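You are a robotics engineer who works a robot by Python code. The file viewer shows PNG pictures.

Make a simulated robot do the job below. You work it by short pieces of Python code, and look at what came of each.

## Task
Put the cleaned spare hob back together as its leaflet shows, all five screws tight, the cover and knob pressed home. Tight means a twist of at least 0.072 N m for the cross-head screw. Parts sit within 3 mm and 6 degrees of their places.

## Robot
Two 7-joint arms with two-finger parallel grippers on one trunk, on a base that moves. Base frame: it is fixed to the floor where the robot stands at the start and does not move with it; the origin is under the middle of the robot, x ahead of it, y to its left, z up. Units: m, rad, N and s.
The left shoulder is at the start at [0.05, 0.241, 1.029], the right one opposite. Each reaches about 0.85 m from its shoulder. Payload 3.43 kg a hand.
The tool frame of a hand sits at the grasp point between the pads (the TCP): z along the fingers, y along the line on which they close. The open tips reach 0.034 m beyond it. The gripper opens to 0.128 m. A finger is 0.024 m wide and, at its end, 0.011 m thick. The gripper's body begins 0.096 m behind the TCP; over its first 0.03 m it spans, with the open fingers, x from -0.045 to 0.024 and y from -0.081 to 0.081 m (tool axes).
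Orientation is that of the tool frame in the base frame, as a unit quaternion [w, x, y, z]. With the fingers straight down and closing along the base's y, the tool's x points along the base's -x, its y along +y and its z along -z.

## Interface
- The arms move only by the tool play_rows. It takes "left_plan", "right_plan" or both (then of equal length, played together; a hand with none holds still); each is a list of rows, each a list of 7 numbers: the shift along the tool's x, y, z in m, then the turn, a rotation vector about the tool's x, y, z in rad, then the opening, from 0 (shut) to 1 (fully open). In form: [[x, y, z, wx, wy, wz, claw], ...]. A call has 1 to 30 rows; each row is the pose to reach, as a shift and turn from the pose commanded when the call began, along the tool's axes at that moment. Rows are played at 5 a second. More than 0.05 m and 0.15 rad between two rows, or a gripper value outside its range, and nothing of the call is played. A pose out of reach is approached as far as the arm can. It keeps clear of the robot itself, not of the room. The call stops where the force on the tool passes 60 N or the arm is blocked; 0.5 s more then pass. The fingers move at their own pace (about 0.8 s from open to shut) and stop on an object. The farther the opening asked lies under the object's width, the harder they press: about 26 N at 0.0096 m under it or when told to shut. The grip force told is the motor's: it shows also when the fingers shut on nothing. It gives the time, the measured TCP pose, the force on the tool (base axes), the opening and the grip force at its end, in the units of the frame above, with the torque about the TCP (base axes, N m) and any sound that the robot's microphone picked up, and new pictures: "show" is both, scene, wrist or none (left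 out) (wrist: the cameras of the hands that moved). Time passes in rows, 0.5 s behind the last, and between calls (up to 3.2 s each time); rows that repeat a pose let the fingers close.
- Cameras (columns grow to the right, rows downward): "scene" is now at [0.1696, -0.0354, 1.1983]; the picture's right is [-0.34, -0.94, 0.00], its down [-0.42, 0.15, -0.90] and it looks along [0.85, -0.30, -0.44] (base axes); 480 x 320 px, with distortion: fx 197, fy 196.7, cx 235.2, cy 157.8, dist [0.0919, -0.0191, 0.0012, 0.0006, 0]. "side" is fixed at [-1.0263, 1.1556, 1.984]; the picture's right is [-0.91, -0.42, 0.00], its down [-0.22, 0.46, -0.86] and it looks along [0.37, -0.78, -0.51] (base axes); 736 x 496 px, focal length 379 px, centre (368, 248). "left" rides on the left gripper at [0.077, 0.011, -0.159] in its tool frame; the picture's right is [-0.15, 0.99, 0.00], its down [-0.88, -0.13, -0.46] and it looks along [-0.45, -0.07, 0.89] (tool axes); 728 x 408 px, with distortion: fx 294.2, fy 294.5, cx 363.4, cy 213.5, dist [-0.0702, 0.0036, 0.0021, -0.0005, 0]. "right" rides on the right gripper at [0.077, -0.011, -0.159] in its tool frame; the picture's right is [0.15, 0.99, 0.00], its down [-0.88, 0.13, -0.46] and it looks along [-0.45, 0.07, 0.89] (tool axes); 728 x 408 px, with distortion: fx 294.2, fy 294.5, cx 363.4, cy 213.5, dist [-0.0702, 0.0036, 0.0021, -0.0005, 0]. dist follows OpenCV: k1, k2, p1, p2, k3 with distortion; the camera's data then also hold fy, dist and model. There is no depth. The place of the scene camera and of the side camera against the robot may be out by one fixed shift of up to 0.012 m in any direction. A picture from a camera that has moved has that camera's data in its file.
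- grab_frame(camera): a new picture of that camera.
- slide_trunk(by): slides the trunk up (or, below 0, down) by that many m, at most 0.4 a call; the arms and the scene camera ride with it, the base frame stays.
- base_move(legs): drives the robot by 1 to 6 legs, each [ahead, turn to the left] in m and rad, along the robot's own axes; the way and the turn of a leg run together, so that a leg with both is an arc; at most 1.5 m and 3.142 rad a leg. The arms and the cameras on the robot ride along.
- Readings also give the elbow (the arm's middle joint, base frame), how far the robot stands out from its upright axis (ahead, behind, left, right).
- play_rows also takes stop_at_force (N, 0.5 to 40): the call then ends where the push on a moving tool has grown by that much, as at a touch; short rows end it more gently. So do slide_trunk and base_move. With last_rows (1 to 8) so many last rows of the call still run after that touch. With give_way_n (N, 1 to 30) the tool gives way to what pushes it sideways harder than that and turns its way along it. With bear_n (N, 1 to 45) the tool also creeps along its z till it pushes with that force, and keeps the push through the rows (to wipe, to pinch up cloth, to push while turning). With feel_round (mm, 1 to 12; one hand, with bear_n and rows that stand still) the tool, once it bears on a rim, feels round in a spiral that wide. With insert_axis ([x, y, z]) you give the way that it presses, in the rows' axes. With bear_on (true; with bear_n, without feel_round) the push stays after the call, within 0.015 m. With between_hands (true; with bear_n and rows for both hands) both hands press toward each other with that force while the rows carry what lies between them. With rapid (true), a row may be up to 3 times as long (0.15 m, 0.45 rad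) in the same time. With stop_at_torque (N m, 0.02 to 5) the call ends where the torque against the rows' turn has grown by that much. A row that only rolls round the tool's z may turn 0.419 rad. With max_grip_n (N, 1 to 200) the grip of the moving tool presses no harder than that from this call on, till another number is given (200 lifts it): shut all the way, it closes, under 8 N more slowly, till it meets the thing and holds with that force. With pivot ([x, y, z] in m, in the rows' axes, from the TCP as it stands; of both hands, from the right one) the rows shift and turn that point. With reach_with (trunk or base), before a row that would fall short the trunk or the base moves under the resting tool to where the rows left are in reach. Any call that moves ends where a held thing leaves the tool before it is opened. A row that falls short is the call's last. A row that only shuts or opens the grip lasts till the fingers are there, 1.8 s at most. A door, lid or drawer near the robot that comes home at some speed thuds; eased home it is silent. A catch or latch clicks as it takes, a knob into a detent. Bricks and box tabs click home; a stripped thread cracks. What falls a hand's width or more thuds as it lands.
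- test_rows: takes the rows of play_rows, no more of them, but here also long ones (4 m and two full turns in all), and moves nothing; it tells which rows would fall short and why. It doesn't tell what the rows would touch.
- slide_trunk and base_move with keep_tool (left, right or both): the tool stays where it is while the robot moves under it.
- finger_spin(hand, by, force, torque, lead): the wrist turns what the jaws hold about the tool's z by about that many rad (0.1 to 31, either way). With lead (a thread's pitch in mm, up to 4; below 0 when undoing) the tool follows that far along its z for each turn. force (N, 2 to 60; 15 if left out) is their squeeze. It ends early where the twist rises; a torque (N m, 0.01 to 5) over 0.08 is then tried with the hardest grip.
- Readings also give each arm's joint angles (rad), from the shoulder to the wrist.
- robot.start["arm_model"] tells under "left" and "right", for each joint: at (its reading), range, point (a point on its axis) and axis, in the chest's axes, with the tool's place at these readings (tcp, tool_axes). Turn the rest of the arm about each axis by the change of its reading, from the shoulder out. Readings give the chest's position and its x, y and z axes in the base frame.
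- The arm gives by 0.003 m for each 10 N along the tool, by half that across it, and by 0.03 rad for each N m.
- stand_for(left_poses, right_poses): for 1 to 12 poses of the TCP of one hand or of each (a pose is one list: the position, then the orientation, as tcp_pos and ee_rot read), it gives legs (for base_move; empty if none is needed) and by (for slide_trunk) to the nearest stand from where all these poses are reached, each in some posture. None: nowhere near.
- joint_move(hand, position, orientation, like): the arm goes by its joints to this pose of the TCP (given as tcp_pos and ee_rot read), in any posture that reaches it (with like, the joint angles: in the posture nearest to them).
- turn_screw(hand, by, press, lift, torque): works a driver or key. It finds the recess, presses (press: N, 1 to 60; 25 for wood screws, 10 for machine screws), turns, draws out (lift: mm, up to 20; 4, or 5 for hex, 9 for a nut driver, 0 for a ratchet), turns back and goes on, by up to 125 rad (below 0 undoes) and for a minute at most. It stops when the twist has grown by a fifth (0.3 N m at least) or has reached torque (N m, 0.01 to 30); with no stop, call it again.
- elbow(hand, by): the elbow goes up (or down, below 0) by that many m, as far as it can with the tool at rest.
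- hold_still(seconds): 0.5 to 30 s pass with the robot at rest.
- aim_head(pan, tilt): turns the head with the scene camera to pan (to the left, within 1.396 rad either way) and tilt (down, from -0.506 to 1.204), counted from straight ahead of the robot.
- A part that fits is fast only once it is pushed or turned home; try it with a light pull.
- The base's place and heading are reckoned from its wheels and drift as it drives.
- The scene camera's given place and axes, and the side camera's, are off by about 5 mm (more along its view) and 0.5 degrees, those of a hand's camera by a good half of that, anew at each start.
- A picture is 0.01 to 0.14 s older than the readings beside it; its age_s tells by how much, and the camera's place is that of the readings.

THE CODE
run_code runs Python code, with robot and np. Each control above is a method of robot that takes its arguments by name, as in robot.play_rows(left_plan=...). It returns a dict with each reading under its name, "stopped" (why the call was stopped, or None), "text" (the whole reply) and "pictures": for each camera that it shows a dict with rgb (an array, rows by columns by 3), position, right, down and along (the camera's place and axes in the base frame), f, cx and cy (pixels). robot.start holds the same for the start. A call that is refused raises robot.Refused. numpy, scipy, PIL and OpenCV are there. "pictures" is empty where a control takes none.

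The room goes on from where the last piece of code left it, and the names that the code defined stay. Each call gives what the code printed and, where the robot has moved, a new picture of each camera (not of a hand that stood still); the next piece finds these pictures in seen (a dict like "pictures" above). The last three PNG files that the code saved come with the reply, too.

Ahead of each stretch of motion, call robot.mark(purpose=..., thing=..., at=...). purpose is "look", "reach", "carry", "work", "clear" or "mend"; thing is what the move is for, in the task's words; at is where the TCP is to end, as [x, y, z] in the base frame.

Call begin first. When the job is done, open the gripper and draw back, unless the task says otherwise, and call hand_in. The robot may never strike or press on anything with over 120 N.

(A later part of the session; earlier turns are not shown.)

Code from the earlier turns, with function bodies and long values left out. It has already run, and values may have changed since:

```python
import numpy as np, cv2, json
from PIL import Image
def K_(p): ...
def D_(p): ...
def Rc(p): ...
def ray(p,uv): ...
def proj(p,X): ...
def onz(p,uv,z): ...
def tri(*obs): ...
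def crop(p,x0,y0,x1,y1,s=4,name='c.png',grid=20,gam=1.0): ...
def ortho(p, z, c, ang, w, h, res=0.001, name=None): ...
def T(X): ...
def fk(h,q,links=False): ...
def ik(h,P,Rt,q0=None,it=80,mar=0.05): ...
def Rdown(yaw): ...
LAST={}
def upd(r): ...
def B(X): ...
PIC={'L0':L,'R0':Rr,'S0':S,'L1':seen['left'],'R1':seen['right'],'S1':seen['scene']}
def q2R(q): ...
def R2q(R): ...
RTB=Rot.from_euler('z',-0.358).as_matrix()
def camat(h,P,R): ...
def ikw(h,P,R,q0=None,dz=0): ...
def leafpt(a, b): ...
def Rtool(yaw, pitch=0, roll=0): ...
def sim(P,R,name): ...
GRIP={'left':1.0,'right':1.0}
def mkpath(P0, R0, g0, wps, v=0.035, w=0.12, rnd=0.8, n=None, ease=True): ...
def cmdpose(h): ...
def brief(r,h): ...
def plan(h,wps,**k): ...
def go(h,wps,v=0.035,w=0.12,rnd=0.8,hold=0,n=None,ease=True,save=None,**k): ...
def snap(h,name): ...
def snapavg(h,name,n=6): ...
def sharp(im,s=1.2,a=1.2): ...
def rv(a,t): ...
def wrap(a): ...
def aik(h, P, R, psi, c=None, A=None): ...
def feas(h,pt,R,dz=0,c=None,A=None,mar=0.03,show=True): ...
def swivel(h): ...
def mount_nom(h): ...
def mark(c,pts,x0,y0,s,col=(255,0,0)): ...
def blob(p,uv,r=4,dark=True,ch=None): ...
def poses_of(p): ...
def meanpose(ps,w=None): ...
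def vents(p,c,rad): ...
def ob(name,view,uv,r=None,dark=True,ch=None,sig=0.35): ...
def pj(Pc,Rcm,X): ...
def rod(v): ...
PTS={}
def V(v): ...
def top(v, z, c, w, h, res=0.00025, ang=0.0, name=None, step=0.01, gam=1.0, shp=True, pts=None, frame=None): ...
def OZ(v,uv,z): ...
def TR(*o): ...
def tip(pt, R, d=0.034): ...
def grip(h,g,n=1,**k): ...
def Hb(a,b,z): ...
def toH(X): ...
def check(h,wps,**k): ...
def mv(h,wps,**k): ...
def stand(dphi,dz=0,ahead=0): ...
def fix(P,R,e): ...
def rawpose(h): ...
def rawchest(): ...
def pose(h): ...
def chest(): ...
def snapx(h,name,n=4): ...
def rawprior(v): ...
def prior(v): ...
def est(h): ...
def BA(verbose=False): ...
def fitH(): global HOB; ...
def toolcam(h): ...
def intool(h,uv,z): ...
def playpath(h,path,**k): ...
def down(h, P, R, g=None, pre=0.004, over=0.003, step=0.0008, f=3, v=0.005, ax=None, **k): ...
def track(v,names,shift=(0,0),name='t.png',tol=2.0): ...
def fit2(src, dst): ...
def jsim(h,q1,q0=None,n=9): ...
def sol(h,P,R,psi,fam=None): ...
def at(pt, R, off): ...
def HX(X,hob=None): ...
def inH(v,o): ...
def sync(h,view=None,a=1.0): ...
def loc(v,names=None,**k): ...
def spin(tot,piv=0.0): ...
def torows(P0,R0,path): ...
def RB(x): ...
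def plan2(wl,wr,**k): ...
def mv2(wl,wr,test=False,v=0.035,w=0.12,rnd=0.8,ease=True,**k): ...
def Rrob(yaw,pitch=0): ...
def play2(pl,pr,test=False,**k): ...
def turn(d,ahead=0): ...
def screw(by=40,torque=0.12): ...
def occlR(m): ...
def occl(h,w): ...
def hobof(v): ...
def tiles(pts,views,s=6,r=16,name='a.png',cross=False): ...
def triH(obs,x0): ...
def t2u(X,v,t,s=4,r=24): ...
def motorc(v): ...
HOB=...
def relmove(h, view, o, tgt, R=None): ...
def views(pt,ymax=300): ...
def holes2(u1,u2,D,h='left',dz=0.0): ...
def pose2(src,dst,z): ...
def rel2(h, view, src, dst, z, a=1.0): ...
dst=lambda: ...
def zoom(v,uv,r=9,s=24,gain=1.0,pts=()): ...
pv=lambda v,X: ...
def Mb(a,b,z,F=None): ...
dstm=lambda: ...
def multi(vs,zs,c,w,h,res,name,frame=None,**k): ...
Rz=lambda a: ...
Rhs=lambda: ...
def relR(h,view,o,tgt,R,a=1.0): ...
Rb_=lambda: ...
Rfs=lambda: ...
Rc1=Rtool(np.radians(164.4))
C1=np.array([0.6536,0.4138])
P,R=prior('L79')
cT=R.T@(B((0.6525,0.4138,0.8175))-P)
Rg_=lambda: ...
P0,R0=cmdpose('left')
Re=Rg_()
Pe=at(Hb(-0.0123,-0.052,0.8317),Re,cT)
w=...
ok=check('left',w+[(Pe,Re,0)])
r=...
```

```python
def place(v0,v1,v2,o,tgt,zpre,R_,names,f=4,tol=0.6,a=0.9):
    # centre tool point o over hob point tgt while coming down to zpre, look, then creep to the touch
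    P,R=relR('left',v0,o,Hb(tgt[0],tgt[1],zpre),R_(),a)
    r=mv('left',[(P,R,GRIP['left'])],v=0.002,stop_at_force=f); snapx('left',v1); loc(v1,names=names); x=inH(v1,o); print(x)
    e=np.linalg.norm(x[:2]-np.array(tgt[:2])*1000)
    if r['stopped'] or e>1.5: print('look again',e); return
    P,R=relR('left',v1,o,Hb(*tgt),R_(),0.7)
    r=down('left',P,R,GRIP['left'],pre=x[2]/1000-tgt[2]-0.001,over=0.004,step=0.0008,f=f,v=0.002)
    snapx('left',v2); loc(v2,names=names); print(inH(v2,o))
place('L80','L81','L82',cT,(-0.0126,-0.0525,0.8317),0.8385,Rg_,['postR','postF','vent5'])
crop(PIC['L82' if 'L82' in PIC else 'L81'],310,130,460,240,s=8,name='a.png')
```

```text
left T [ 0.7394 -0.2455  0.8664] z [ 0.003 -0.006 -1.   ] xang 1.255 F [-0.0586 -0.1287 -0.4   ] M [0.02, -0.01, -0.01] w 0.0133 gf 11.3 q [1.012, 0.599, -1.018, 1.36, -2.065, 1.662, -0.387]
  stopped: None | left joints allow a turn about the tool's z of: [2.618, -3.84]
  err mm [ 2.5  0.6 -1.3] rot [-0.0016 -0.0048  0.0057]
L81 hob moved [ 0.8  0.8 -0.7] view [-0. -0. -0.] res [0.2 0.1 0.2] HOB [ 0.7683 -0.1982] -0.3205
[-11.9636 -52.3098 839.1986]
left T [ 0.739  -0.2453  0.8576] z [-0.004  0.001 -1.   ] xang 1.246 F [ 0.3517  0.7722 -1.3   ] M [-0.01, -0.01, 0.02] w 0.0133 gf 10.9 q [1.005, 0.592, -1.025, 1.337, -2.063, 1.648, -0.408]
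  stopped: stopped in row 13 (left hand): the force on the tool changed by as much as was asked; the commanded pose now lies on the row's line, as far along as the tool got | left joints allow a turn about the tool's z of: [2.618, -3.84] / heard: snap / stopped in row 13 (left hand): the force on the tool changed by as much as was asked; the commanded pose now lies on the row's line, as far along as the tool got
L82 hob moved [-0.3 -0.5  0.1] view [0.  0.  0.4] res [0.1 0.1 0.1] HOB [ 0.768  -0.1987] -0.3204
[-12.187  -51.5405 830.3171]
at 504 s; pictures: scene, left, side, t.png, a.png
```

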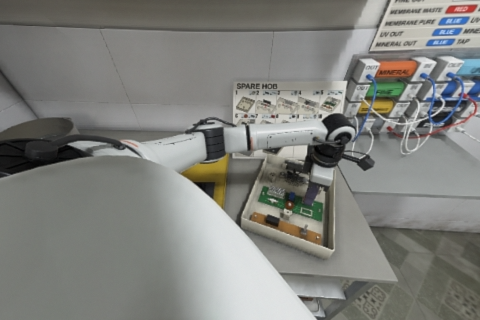

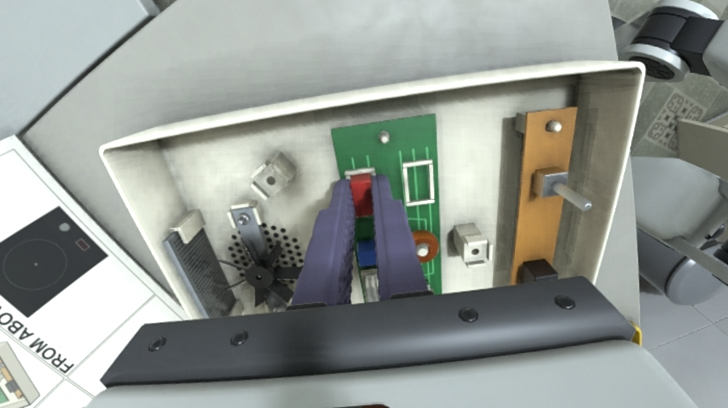

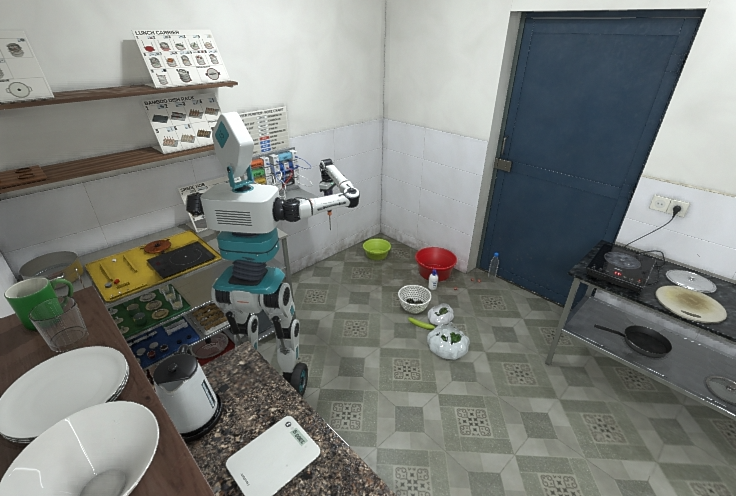

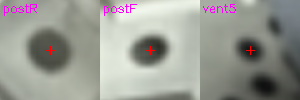

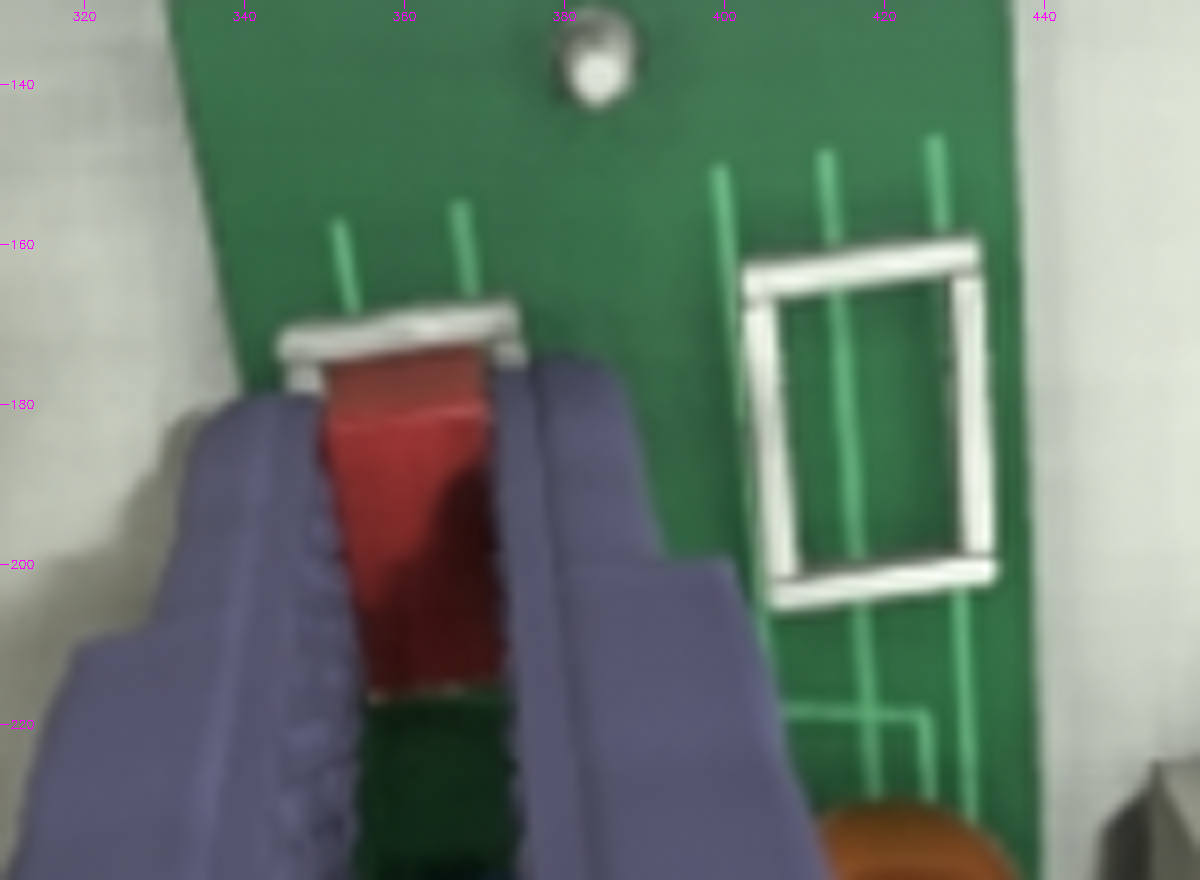

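```python
views((1.03,-0.2,0.94),400)
print([k for k in PIC if 'chest' not in PIC[k]])
```

```text
L1 [ 0.615 -0.143  1.185] [570. 346.] 0.485 True
L3 [ 0.739 -0.235  1.1  ] [ 58. 304.] 0.334 True
L11 [ 0.847 -0.311  1.09 ] [210. 337.] 0.261 True
L12 [ 0.855 -0.31   1.062] [200. 368.] 0.24 True
L13 [ 0.854 -0.314  1.05 ] [194. 385.] 0.237 False
L14 [ 0.854 -0.314  1.05 ] [194. 385.] 0.237 False
L20 [ 0.8   -0.254  1.075] [ 94. 319.] 0.272 True
R2 [ 0.309 -0.434  1.204] [476.  51.] 0.803 True
R3 [ 0.374 -0.387  1.17 ] [494.  53.] 0.72 False
R4 [ 0.373 -0.389  1.168] [493.  53.] 0.72 False
R5 [ 0.373 -0.389  1.168] [492.  54.] 0.721 False
R6 [ 0.735 -0.093  1.223] [555. 261.] 0.422 True
R7 [ 0.77  -0.215  1.173] [546. 267.] 0.349 True
R8 [ 0.83  -0.348  1.166] [157. 253.] 0.336 True
R11 [ 0.749 -0.273  1.233] [75. 99.] 0.412 True
['L0', 'R0', 'S0', 'S1', 'S2', 'L2']
at 504 s; pictures: none, as the robot has not moved
```

```python
def leaf(v,a0,a1,b0,b1,res=0.0003):
    W=int((a1-a0)*0.43/res);H=int((b1-b0)*0.301/res)
    A,Bb=np.meshgrid(np.linspace(a0,a1,W),np.linspace(b1,b0,H))
    X=np.stack([0.955+0.145*Bb,0.01-0.43*A,0.818+0.264*Bb],-1).reshape(-1,3)@RTB.T+B((0,0,0))
    p=V(v); u=proj(p,X).reshape(H,W,2).astype(np.float32)
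    return cv2.remap(sharp(p['rgb'],1.0,0.8),u[...,0],u[...,1],cv2.INTER_CUBIC)
Image.fromarray(leaf('R11',0,1,0,1)).save('a.png')
Image.fromarray(leaf('R7',0,1,0,1)).save('b.png')
Image.fromarray(leaf('L51',0,1,0,1)).save('c.png')
```

```text
at 504 s; pictures: a.png, b.png, c.png
```

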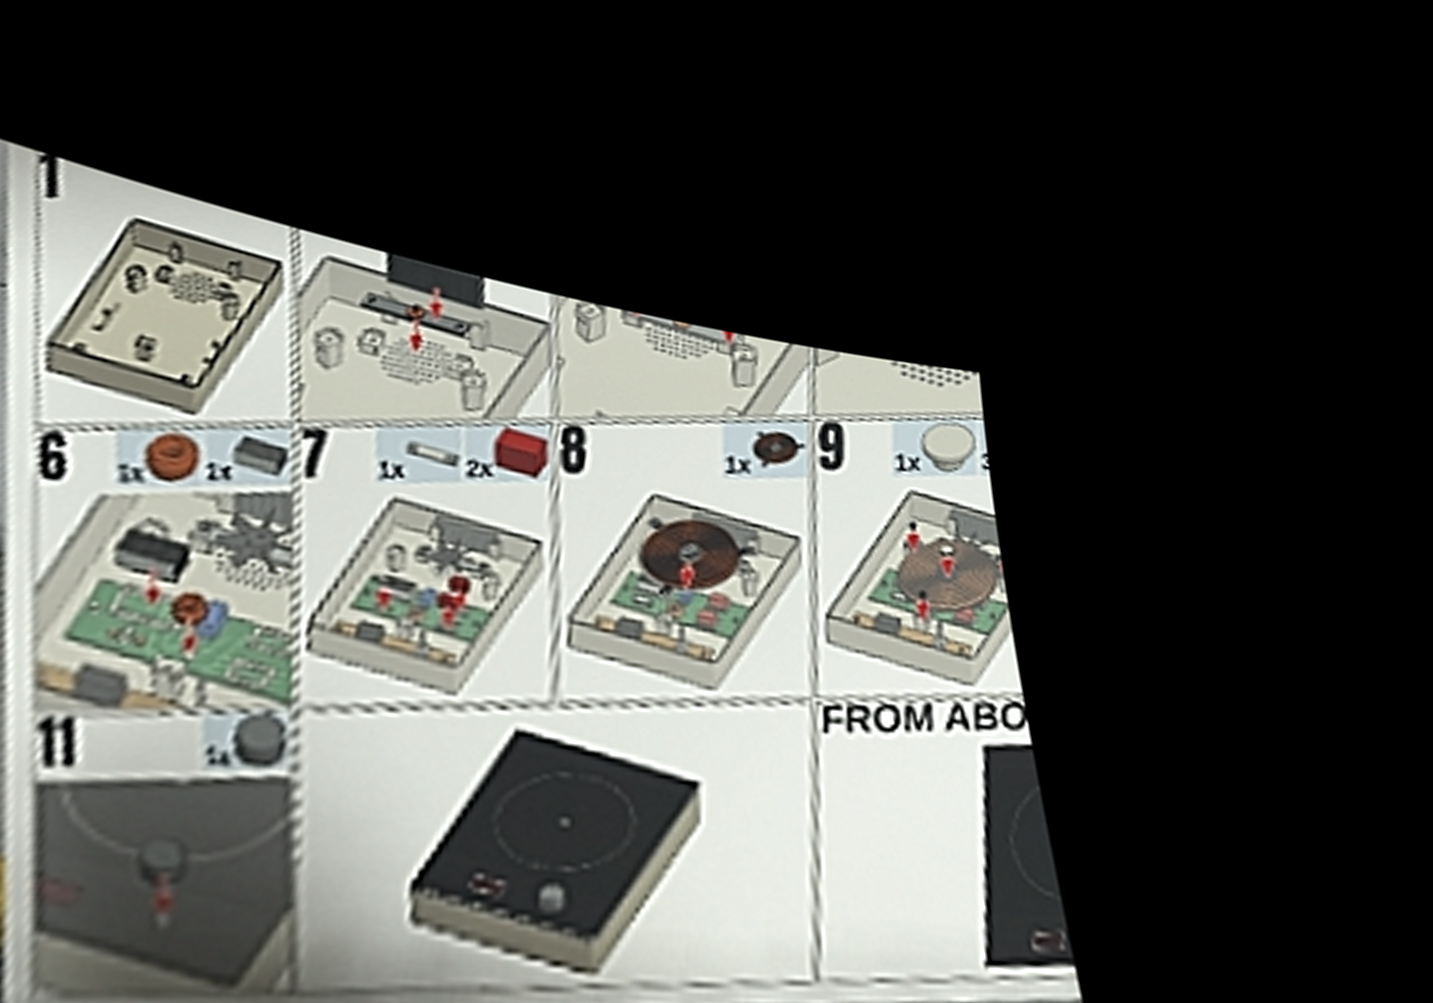

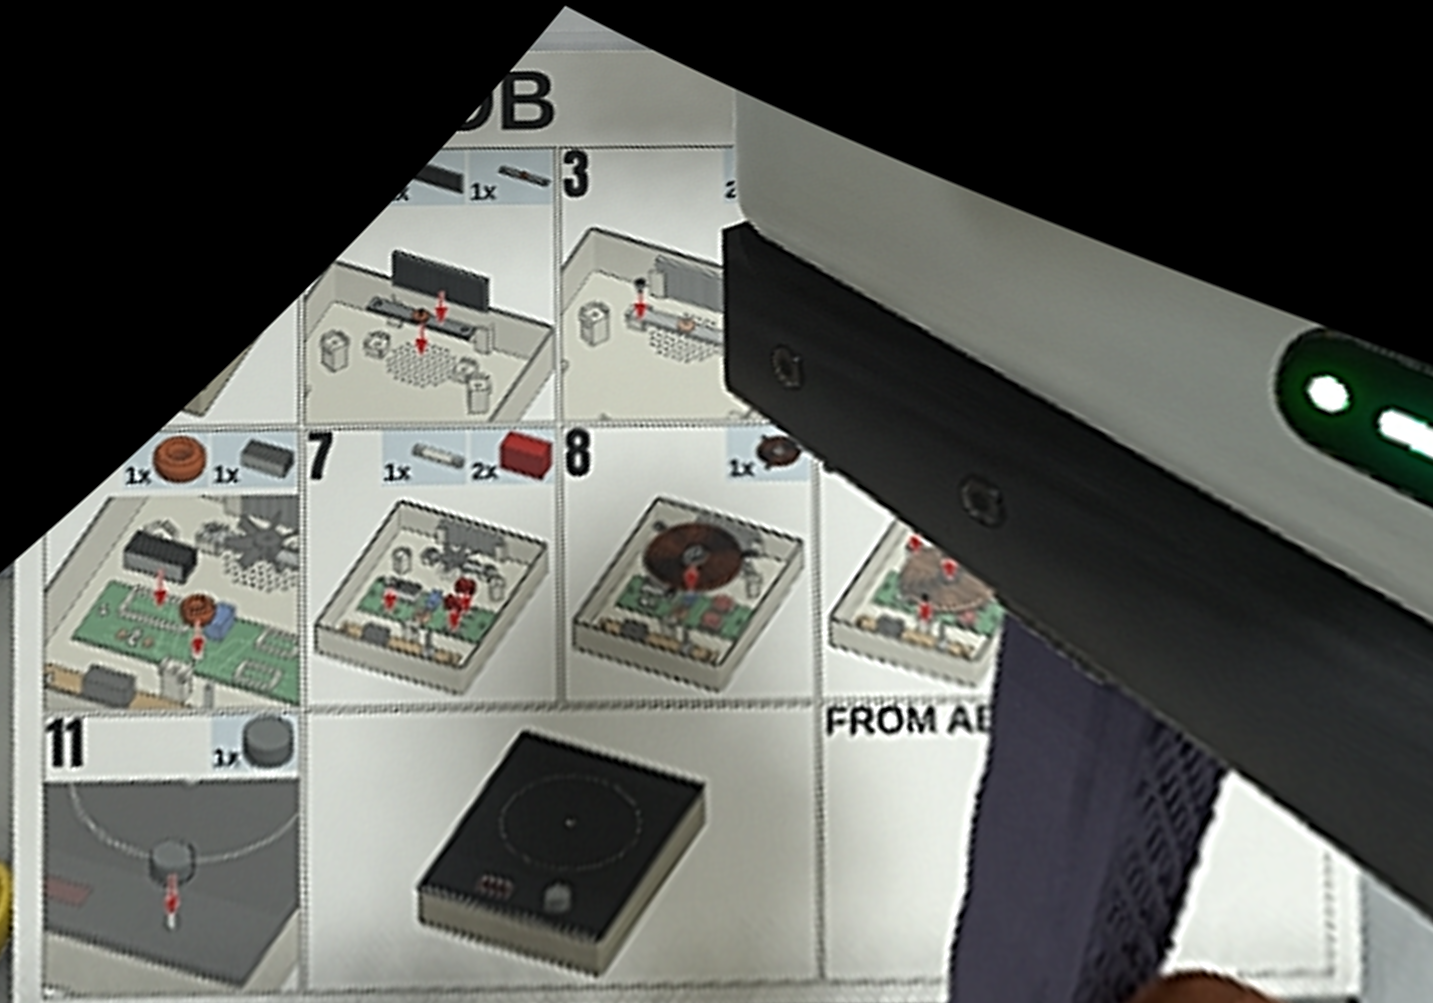

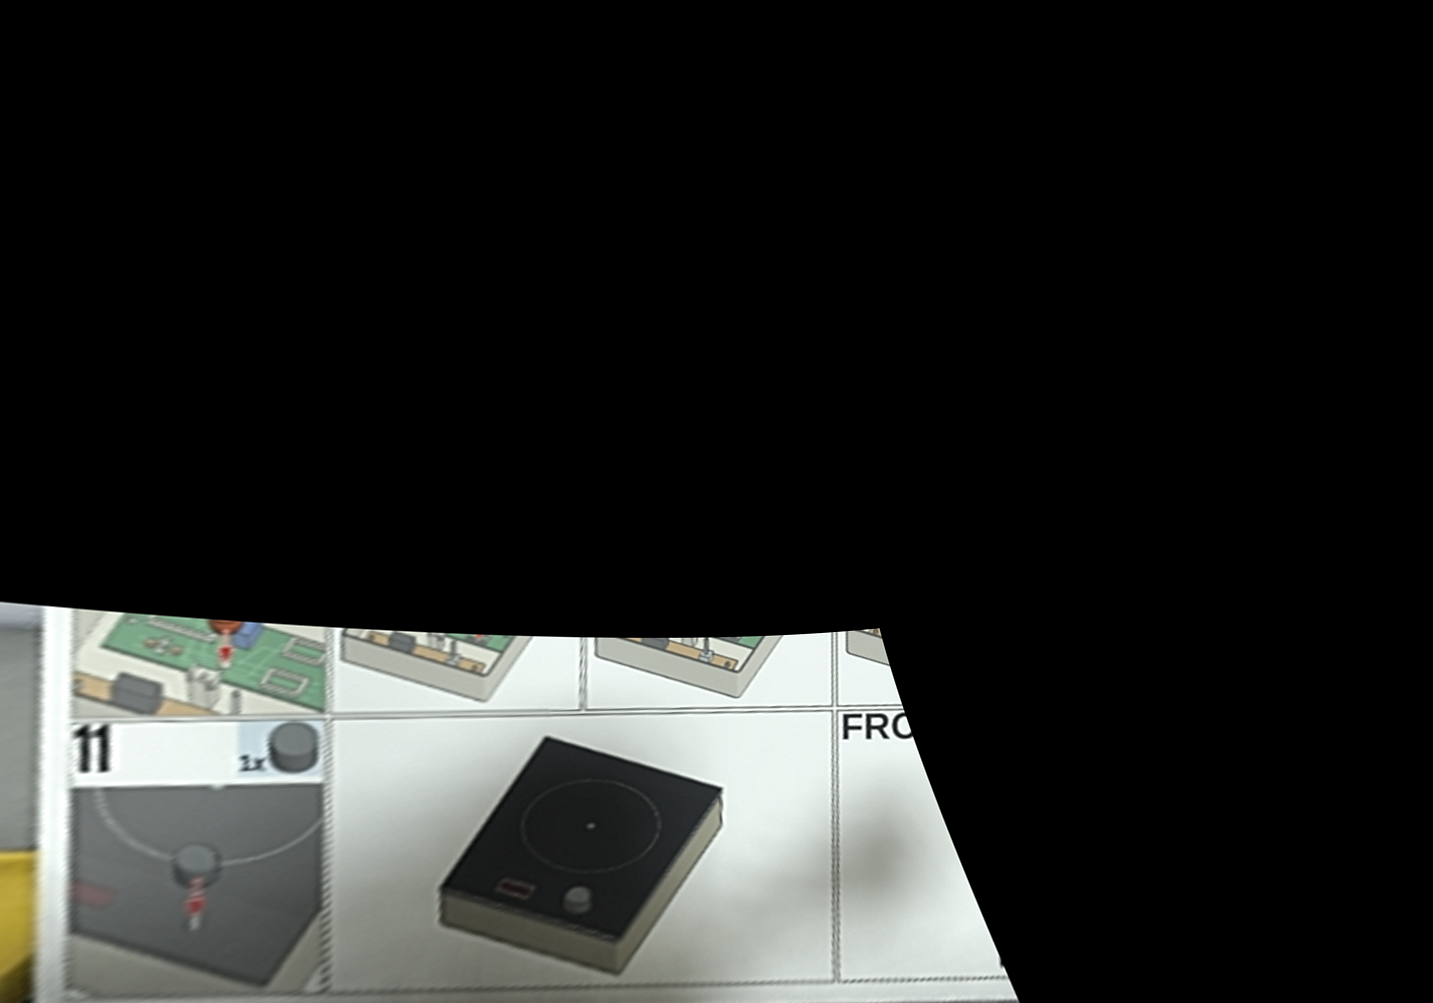

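```python
C2=np.array([0.690,0.540]); Rc2=Rtool(np.radians(133)); sync('left','L82'); P0,R0=cmdpose('left')
w=[(P0+[0,0,0.07],R0,0.17),(tip((0.745,-0.13,0.91),Rtool(1.45)),Rtool(1.45),0.18),(tip((0.70,0.45,0.895),Rtool(2.25)),Rtool(2.25),0.19),(tip((*C2,0.87),Rc2),Rc2,0.19),(tip((*C2,0.835),Rc2),Rc2,0.19)]
ok=check('left',w+[(tip((*C2,0.810),Rc2),Rc2,0.19)]); print(ok)
if ok:
    robot.mark(purpose='clear',thing='capacitor',at=(P0+[0,0,0.07]).tolist())
    r=grip('left',0.17)
    robot.mark(purpose='reach',thing='second capacitor',at=tip((*C2,0.810),Rc2).tolist())
    r=mv('left',w,v=0.04); snapx('left','L83'); P,R=prior('L83'); print(T(P+0.034*R[:,2]))
    multi(('L83',),(0.8175,),(0.685,0.555),0.09,0.07,0.0001,'a.png',pts=[C2])
```

```text
True
left T [ 0.7389 -0.2474  0.8583] z [-0.003 -0.    -1.   ] xang 1.246 F [-1.0411  0.785  -0.1   ] M [-0.03, 0.01, -0.01] w 0.0213 gf 0.2 q [1.007, 0.588, -1.025, 1.337, -2.063, 1.649, -0.405]
  stopped: None | left joints allow a turn about the tool's z of: [2.618, -3.84]
left T [0.6873 0.5402 0.8701] z [ 0.     0.002 -1.   ] xang 2.321 F [-1.3342  0.1415 -0.2   ] M [0.02, 0.02, 0.0] w 0.0232 gf 0.1 q [1.225, 2.414, -2.093, 1.382, -1.084, 0.918, -1.199]
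  stopped: None | left joints allow a turn about the tool's z of: [1.745, -5.236]
  err mm [-2.7  0.2  1.1] rot [ 0.0019 -0.0005 -0.0004]
[0.6884 0.5401 0.8369]
at 510 s; pictures: scene, left, side, a.png
```

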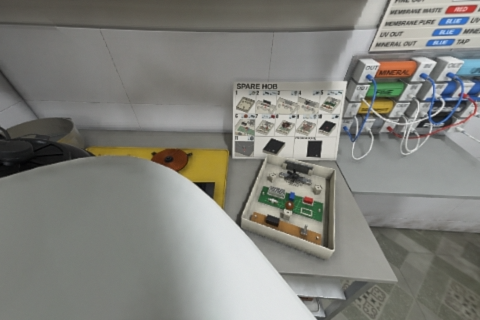

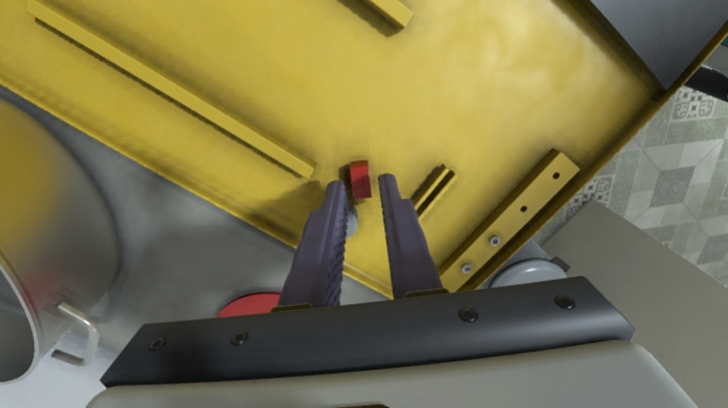

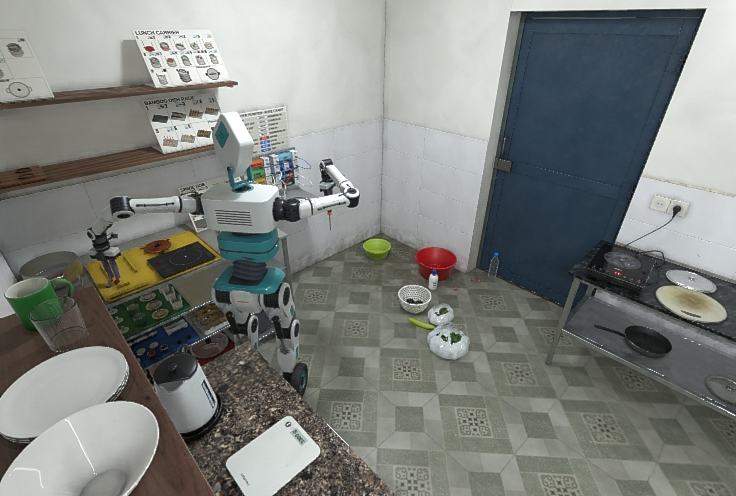

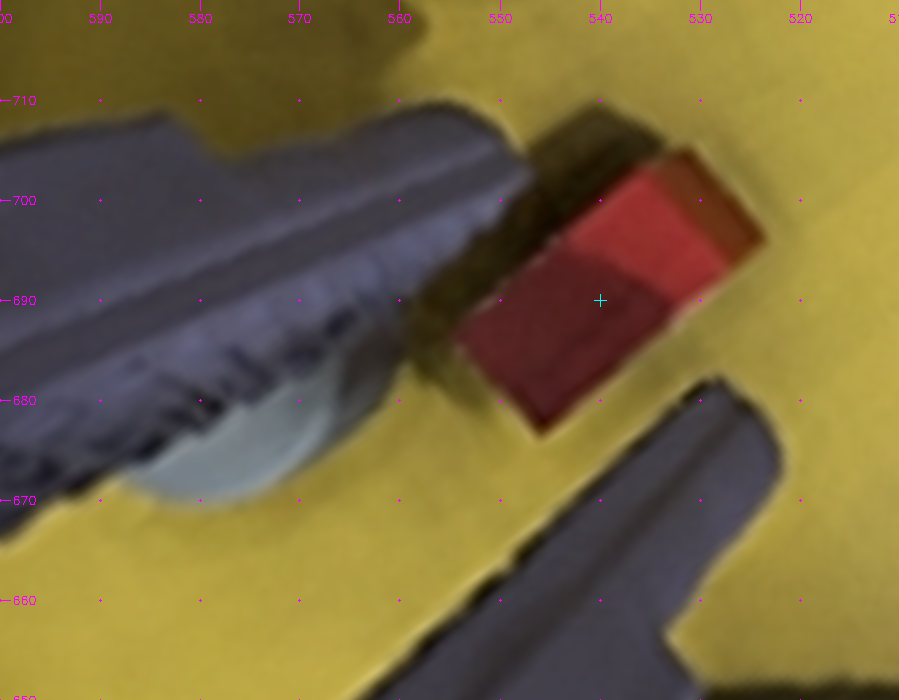

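```python
sync('left',None,0.8); C2=np.array([0.6898,0.5408])
r=mv('left',[(tip((*C2,0.8105),Rc2),Rc2,0.19)],v=0.006,stop_at_force=4); assert not r['stopped']
r=grip('left',0.0,n=2,max_grip_n=12); snapx('left','L84'); P,R=prior('L84'); print(T(P+0.034*R[:,2]))
multi(('L84',),(0.8175,),(0.69,0.54),0.05,0.05,0.0001,'a.png',pts=[C2])
```

```text
left T [0.6882 0.5399 0.8437] z [ 0.     0.002 -1.   ] xang 2.321 F [0.1172 0.2574 0.1   ] M [0.01, -0.04, 0.0] w 0.0232 gf 0.1 q [1.286, 2.377, -2.171, 1.342, -1.093, 0.874, -1.206]
  stopped: None | left joints allow a turn about the tool's z of: [1.745, -5.236]
  err mm [-1.6 -0.9 -0.8] rot [ 0.0019 -0.0005 -0.0004]
left T [0.6884 0.5395 0.8437] z [ 0.     0.002 -1.   ] xang 2.321 F [-0.4798  0.1408 -0.4   ] M [0.01, -0.02, 0.0] w 0.0133 gf 10.9 q [1.286, 2.377, -2.171, 1.344, -1.093, 0.874, -1.204]
  stopped: None | left joints allow a turn about the tool's z of: [1.745, -5.236]
[0.6889 0.5402 0.8098]
at 513 s; pictures: scene, left, side, a.png
```

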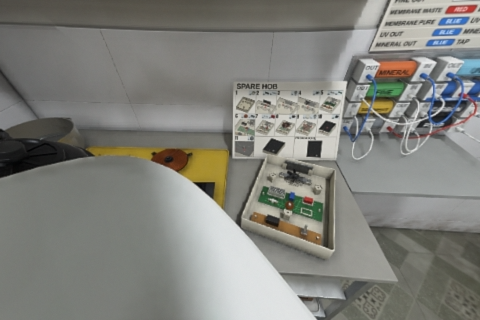

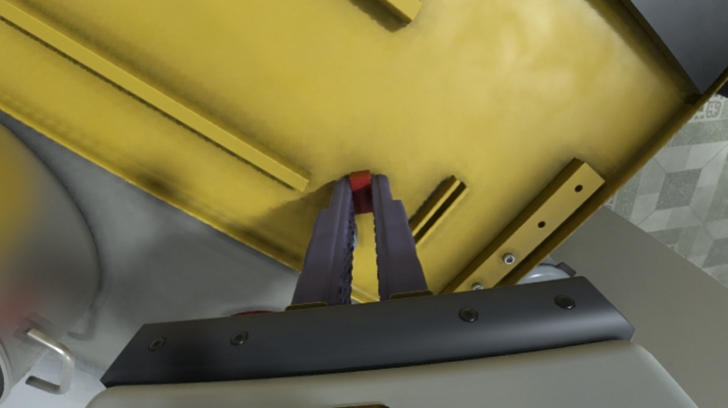

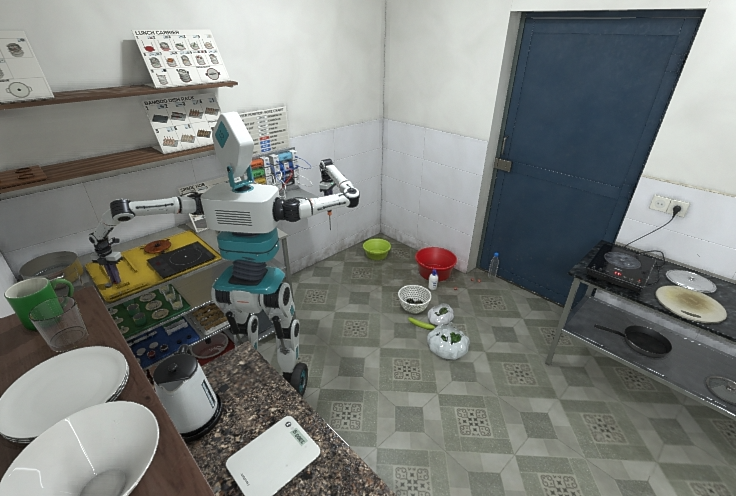

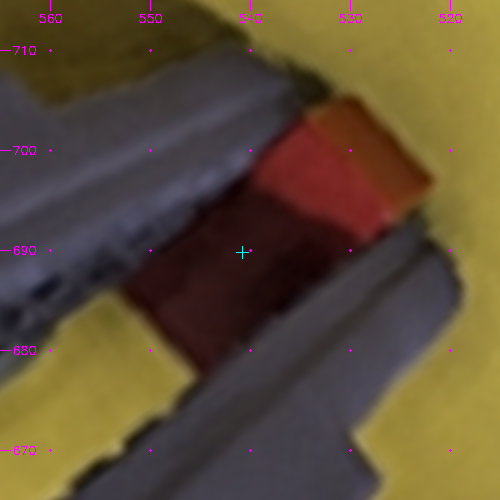

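```python
cT=R.T@(B((0.690,0.5395,0.8175))-P); print(cT); cT[1]*=0.5
P0,R0=cmdpose('left'); Re=Rg_(); Pe=at(Hb(-0.0525,-0.0523,0.8305),Re,cT)
w=[(P0+[0,0,0.045],R0,0),(at((0.70,0.43,0.90),Rtool(2.2),cT),Rtool(2.2),0),(at((0.715,-0.13,0.905),Rtool(1.35),cT),Rtool(1.35),0),(Pe+[0,0,0.06],Re,0),(Pe+[0,0,0.014],Re,0)]
ok=check('left',w+[(Pe,Re,0)]); print(ok)
if ok:
    robot.mark(purpose='carry',thing='second capacitor',at=Pe.tolist())
    r=mv('left',w,v=0.04); snapx('left','L85'); loc('L85',names=['postR','postF','vent3','vent4','vent5']); print(inH('L85',cT))
    a1=top('L85',inH('L85',cT)[2]/1000,(-0.04,-0.052),0.06,0.075,0.0001,frame=HOB,pts=[inH('L85',cT)/1000])
    a2=top('L85',0.819,(-0.04,-0.052),0.06,0.075,0.0001,frame=HOB,pts=[(-0.0123,-0.052),(-0.0523,-0.052)])
    Image.fromarray(np.hstack([a1,a2])).save('a.png')
```

```text
[ 0.0013 -0.0003  0.0263]
True
left T [ 0.702  -0.2312  0.8703] z [-0.001 -0.001 -1.   ] xang 1.256 F [-0.1752  0.4683 -0.1   ] M [-0.02, 0.01, 0.0] w 0.0133 gf 10.8 q [0.984, 0.646, -1.045, 1.534, -2.035, 1.684, -0.258]
  stopped: None | left joints allow a turn about the tool's z of: [2.793, -3.491]
  err mm [ 0.  -0.7 -0.5] rot [-0.0014  0.0014  0.006 ]
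  dropped vent4
L85 hob moved [-0.9 -0.2  5.3] view [ 0.  -0.   0.1] res [0.1 0.1 0.1] HOB [ 0.7671 -0.1988] -0.3151
[-51.5288 -52.1704 844.6993]
at 518 s; pictures: scene, left, side, t.png, a.png
```

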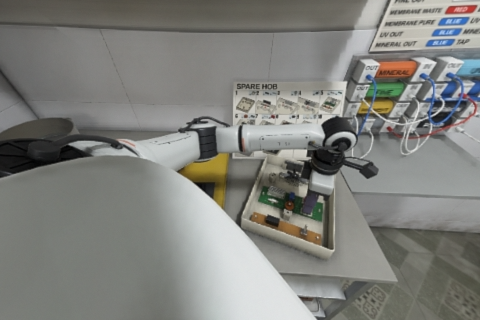

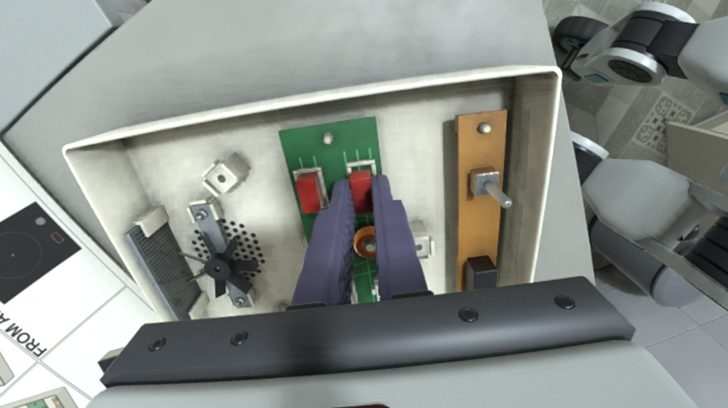

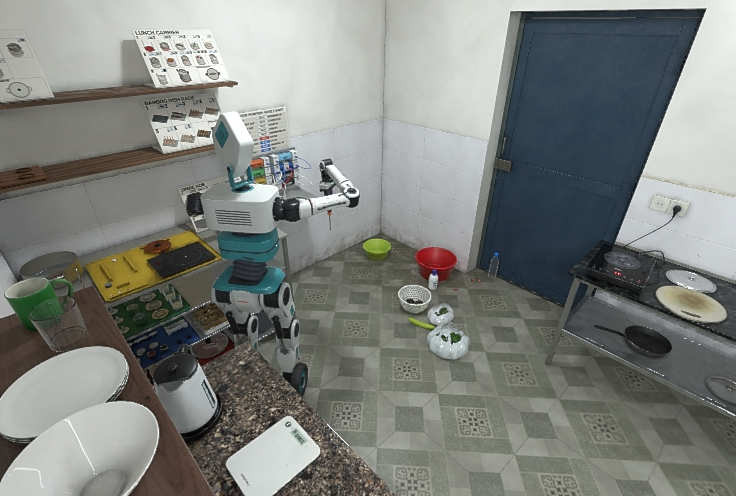

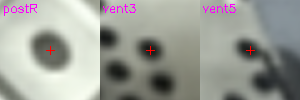

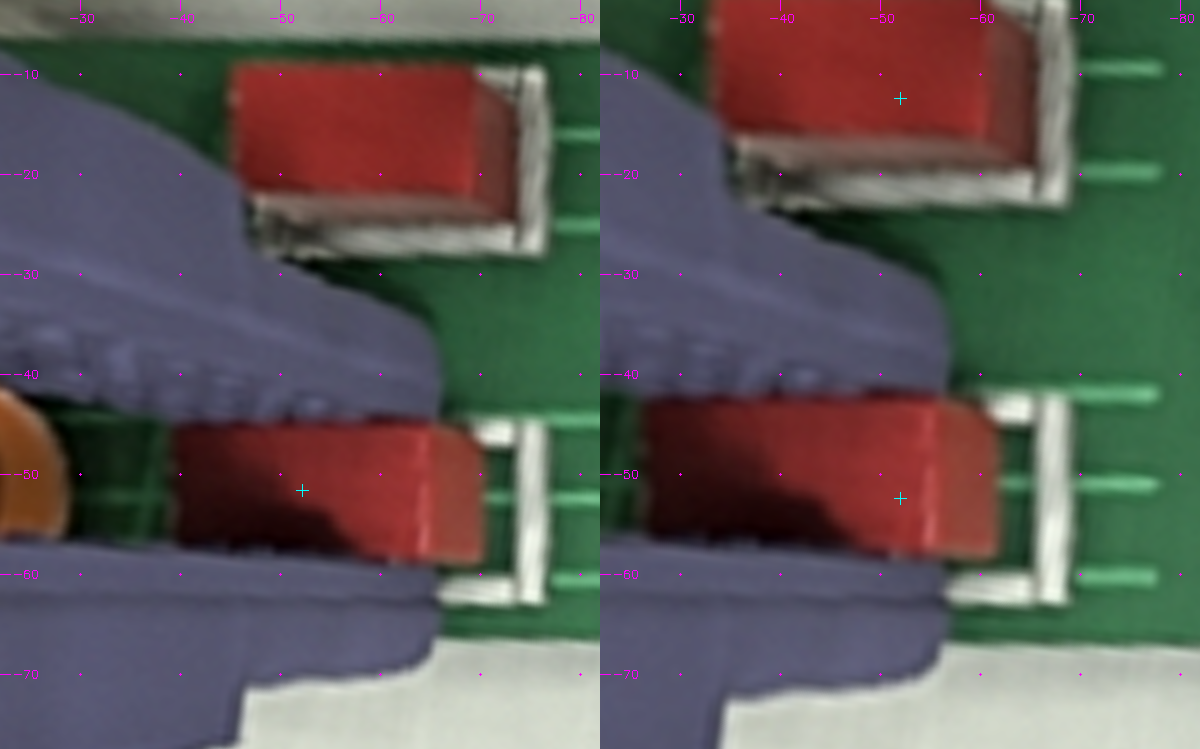

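```python
P,R=relR('left','L85',cT,Hb(-0.0525,-0.0523,0.8305),Rg_(),0.85)
P0,R0=cmdpose('left')
path=mkpath(P0,R0,0,[(P+[0,0,0.010],R,0),(P+[0,0,0.006],R,0)],v=0.002,ease=False,rnd=0)+[(P+[0,0,0.006-0.0008*i],R,0) for i in range(1,13)]
r=playpath('left',path,stop_at_force=4)
snapx('left','L86'); loc('L86',names=['postR','vent3','vent5']); print(inH('L86',cT))
crop(PIC['L86'],270,130,420,240,s=8,name='a.png')
```

```text
left T [ 0.7015 -0.2305  0.8567] z [-0.003 -0.    -1.   ] xang 1.256 F [ 0.4804  0.7136 -0.5   ] M [-0.05, 0.02, 0.0] w 0.0133 gf 11.1 q [0.965, 0.642, -1.056, 1.522, -2.049, 1.655, -0.264]
  stopped: stopped in row 15 (left hand): the force on the tool changed by as much as was asked; the commanded pose now lies on the row's line, as far along as the tool got | left joints allow a turn about the tool's z of: [2.793, -3.491] / heard: snap / stopped in row 15 (left hand): the force on the tool changed by as much as was asked; the commanded pose now lies on the row's line, as far along as the tool got
L86 hob moved [ 0.   0.  -0.9] view [-0.  -0.   0.1] res [0.1 0.2 0.1] HOB [ 0.7671 -0.1988] -0.316
[-52.2413 -51.7837 831.2991]
at 522 s; pictures: scene, left, side, t.png, a.png
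```

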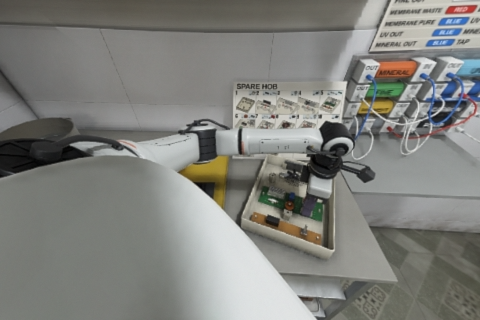

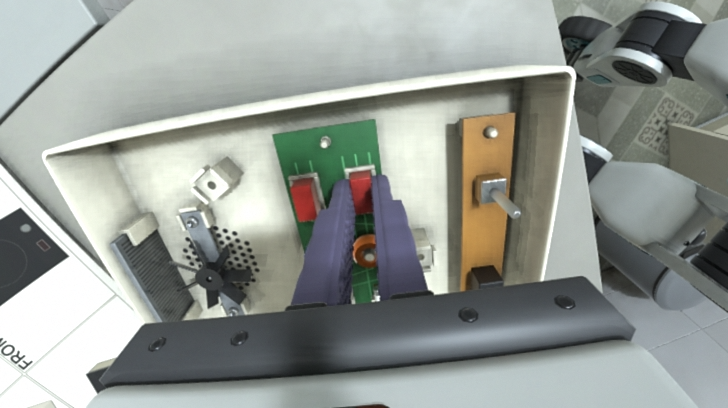

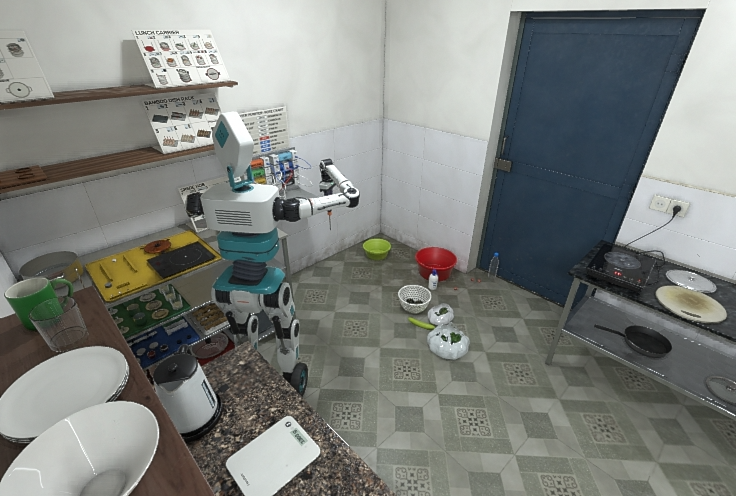

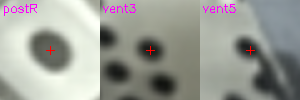

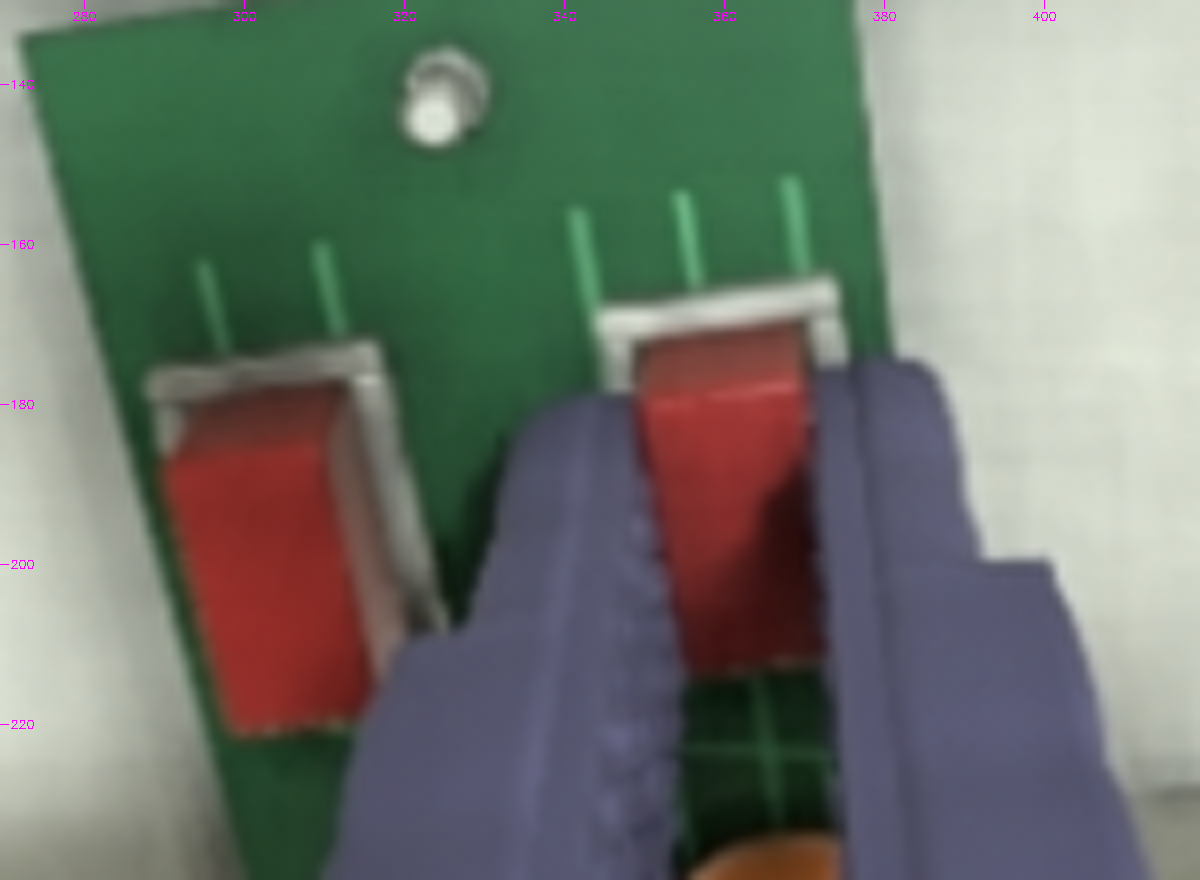

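```python
multi(('L72','L73','L76','L77'),(0.834,),(-0.016,0.048),0.07,0.05,0.00018,'a.png',frame='H',pts=[(-0.0033,0.073),(-0.0273,0.073),(-0.0033,0.023),(-0.0273,0.023)])
multi(('L4','L5','L25','L47','L65'),(0.825,0.831),(0.913,0.263),0.06,0.06,0.0002,'b.png')
multi(('L5','L25'),(0.8152,),(0.913,0.263),0.21,0.21,0.0003,'c.png')
tb=np.array([T(PTS[n]) for n in ('tabF','tabL','tabR')]); print(tb,tb.mean(0),[np.linalg.norm(tb[i,:2]-tb[i-1,:2]) for i in range(3)])
```

```text
[[0.8256 0.262  0.8152]
 [0.9559 0.3401 0.8154]
 [0.9573 0.1877 0.8167]] [0.9129 0.2633 0.8158] [np.float64(0.15114188326273575), np.float64(0.15190921016132658), np.float64(0.15240839589289587)]
at 522 s; pictures: a.png, b.png, c.png
```

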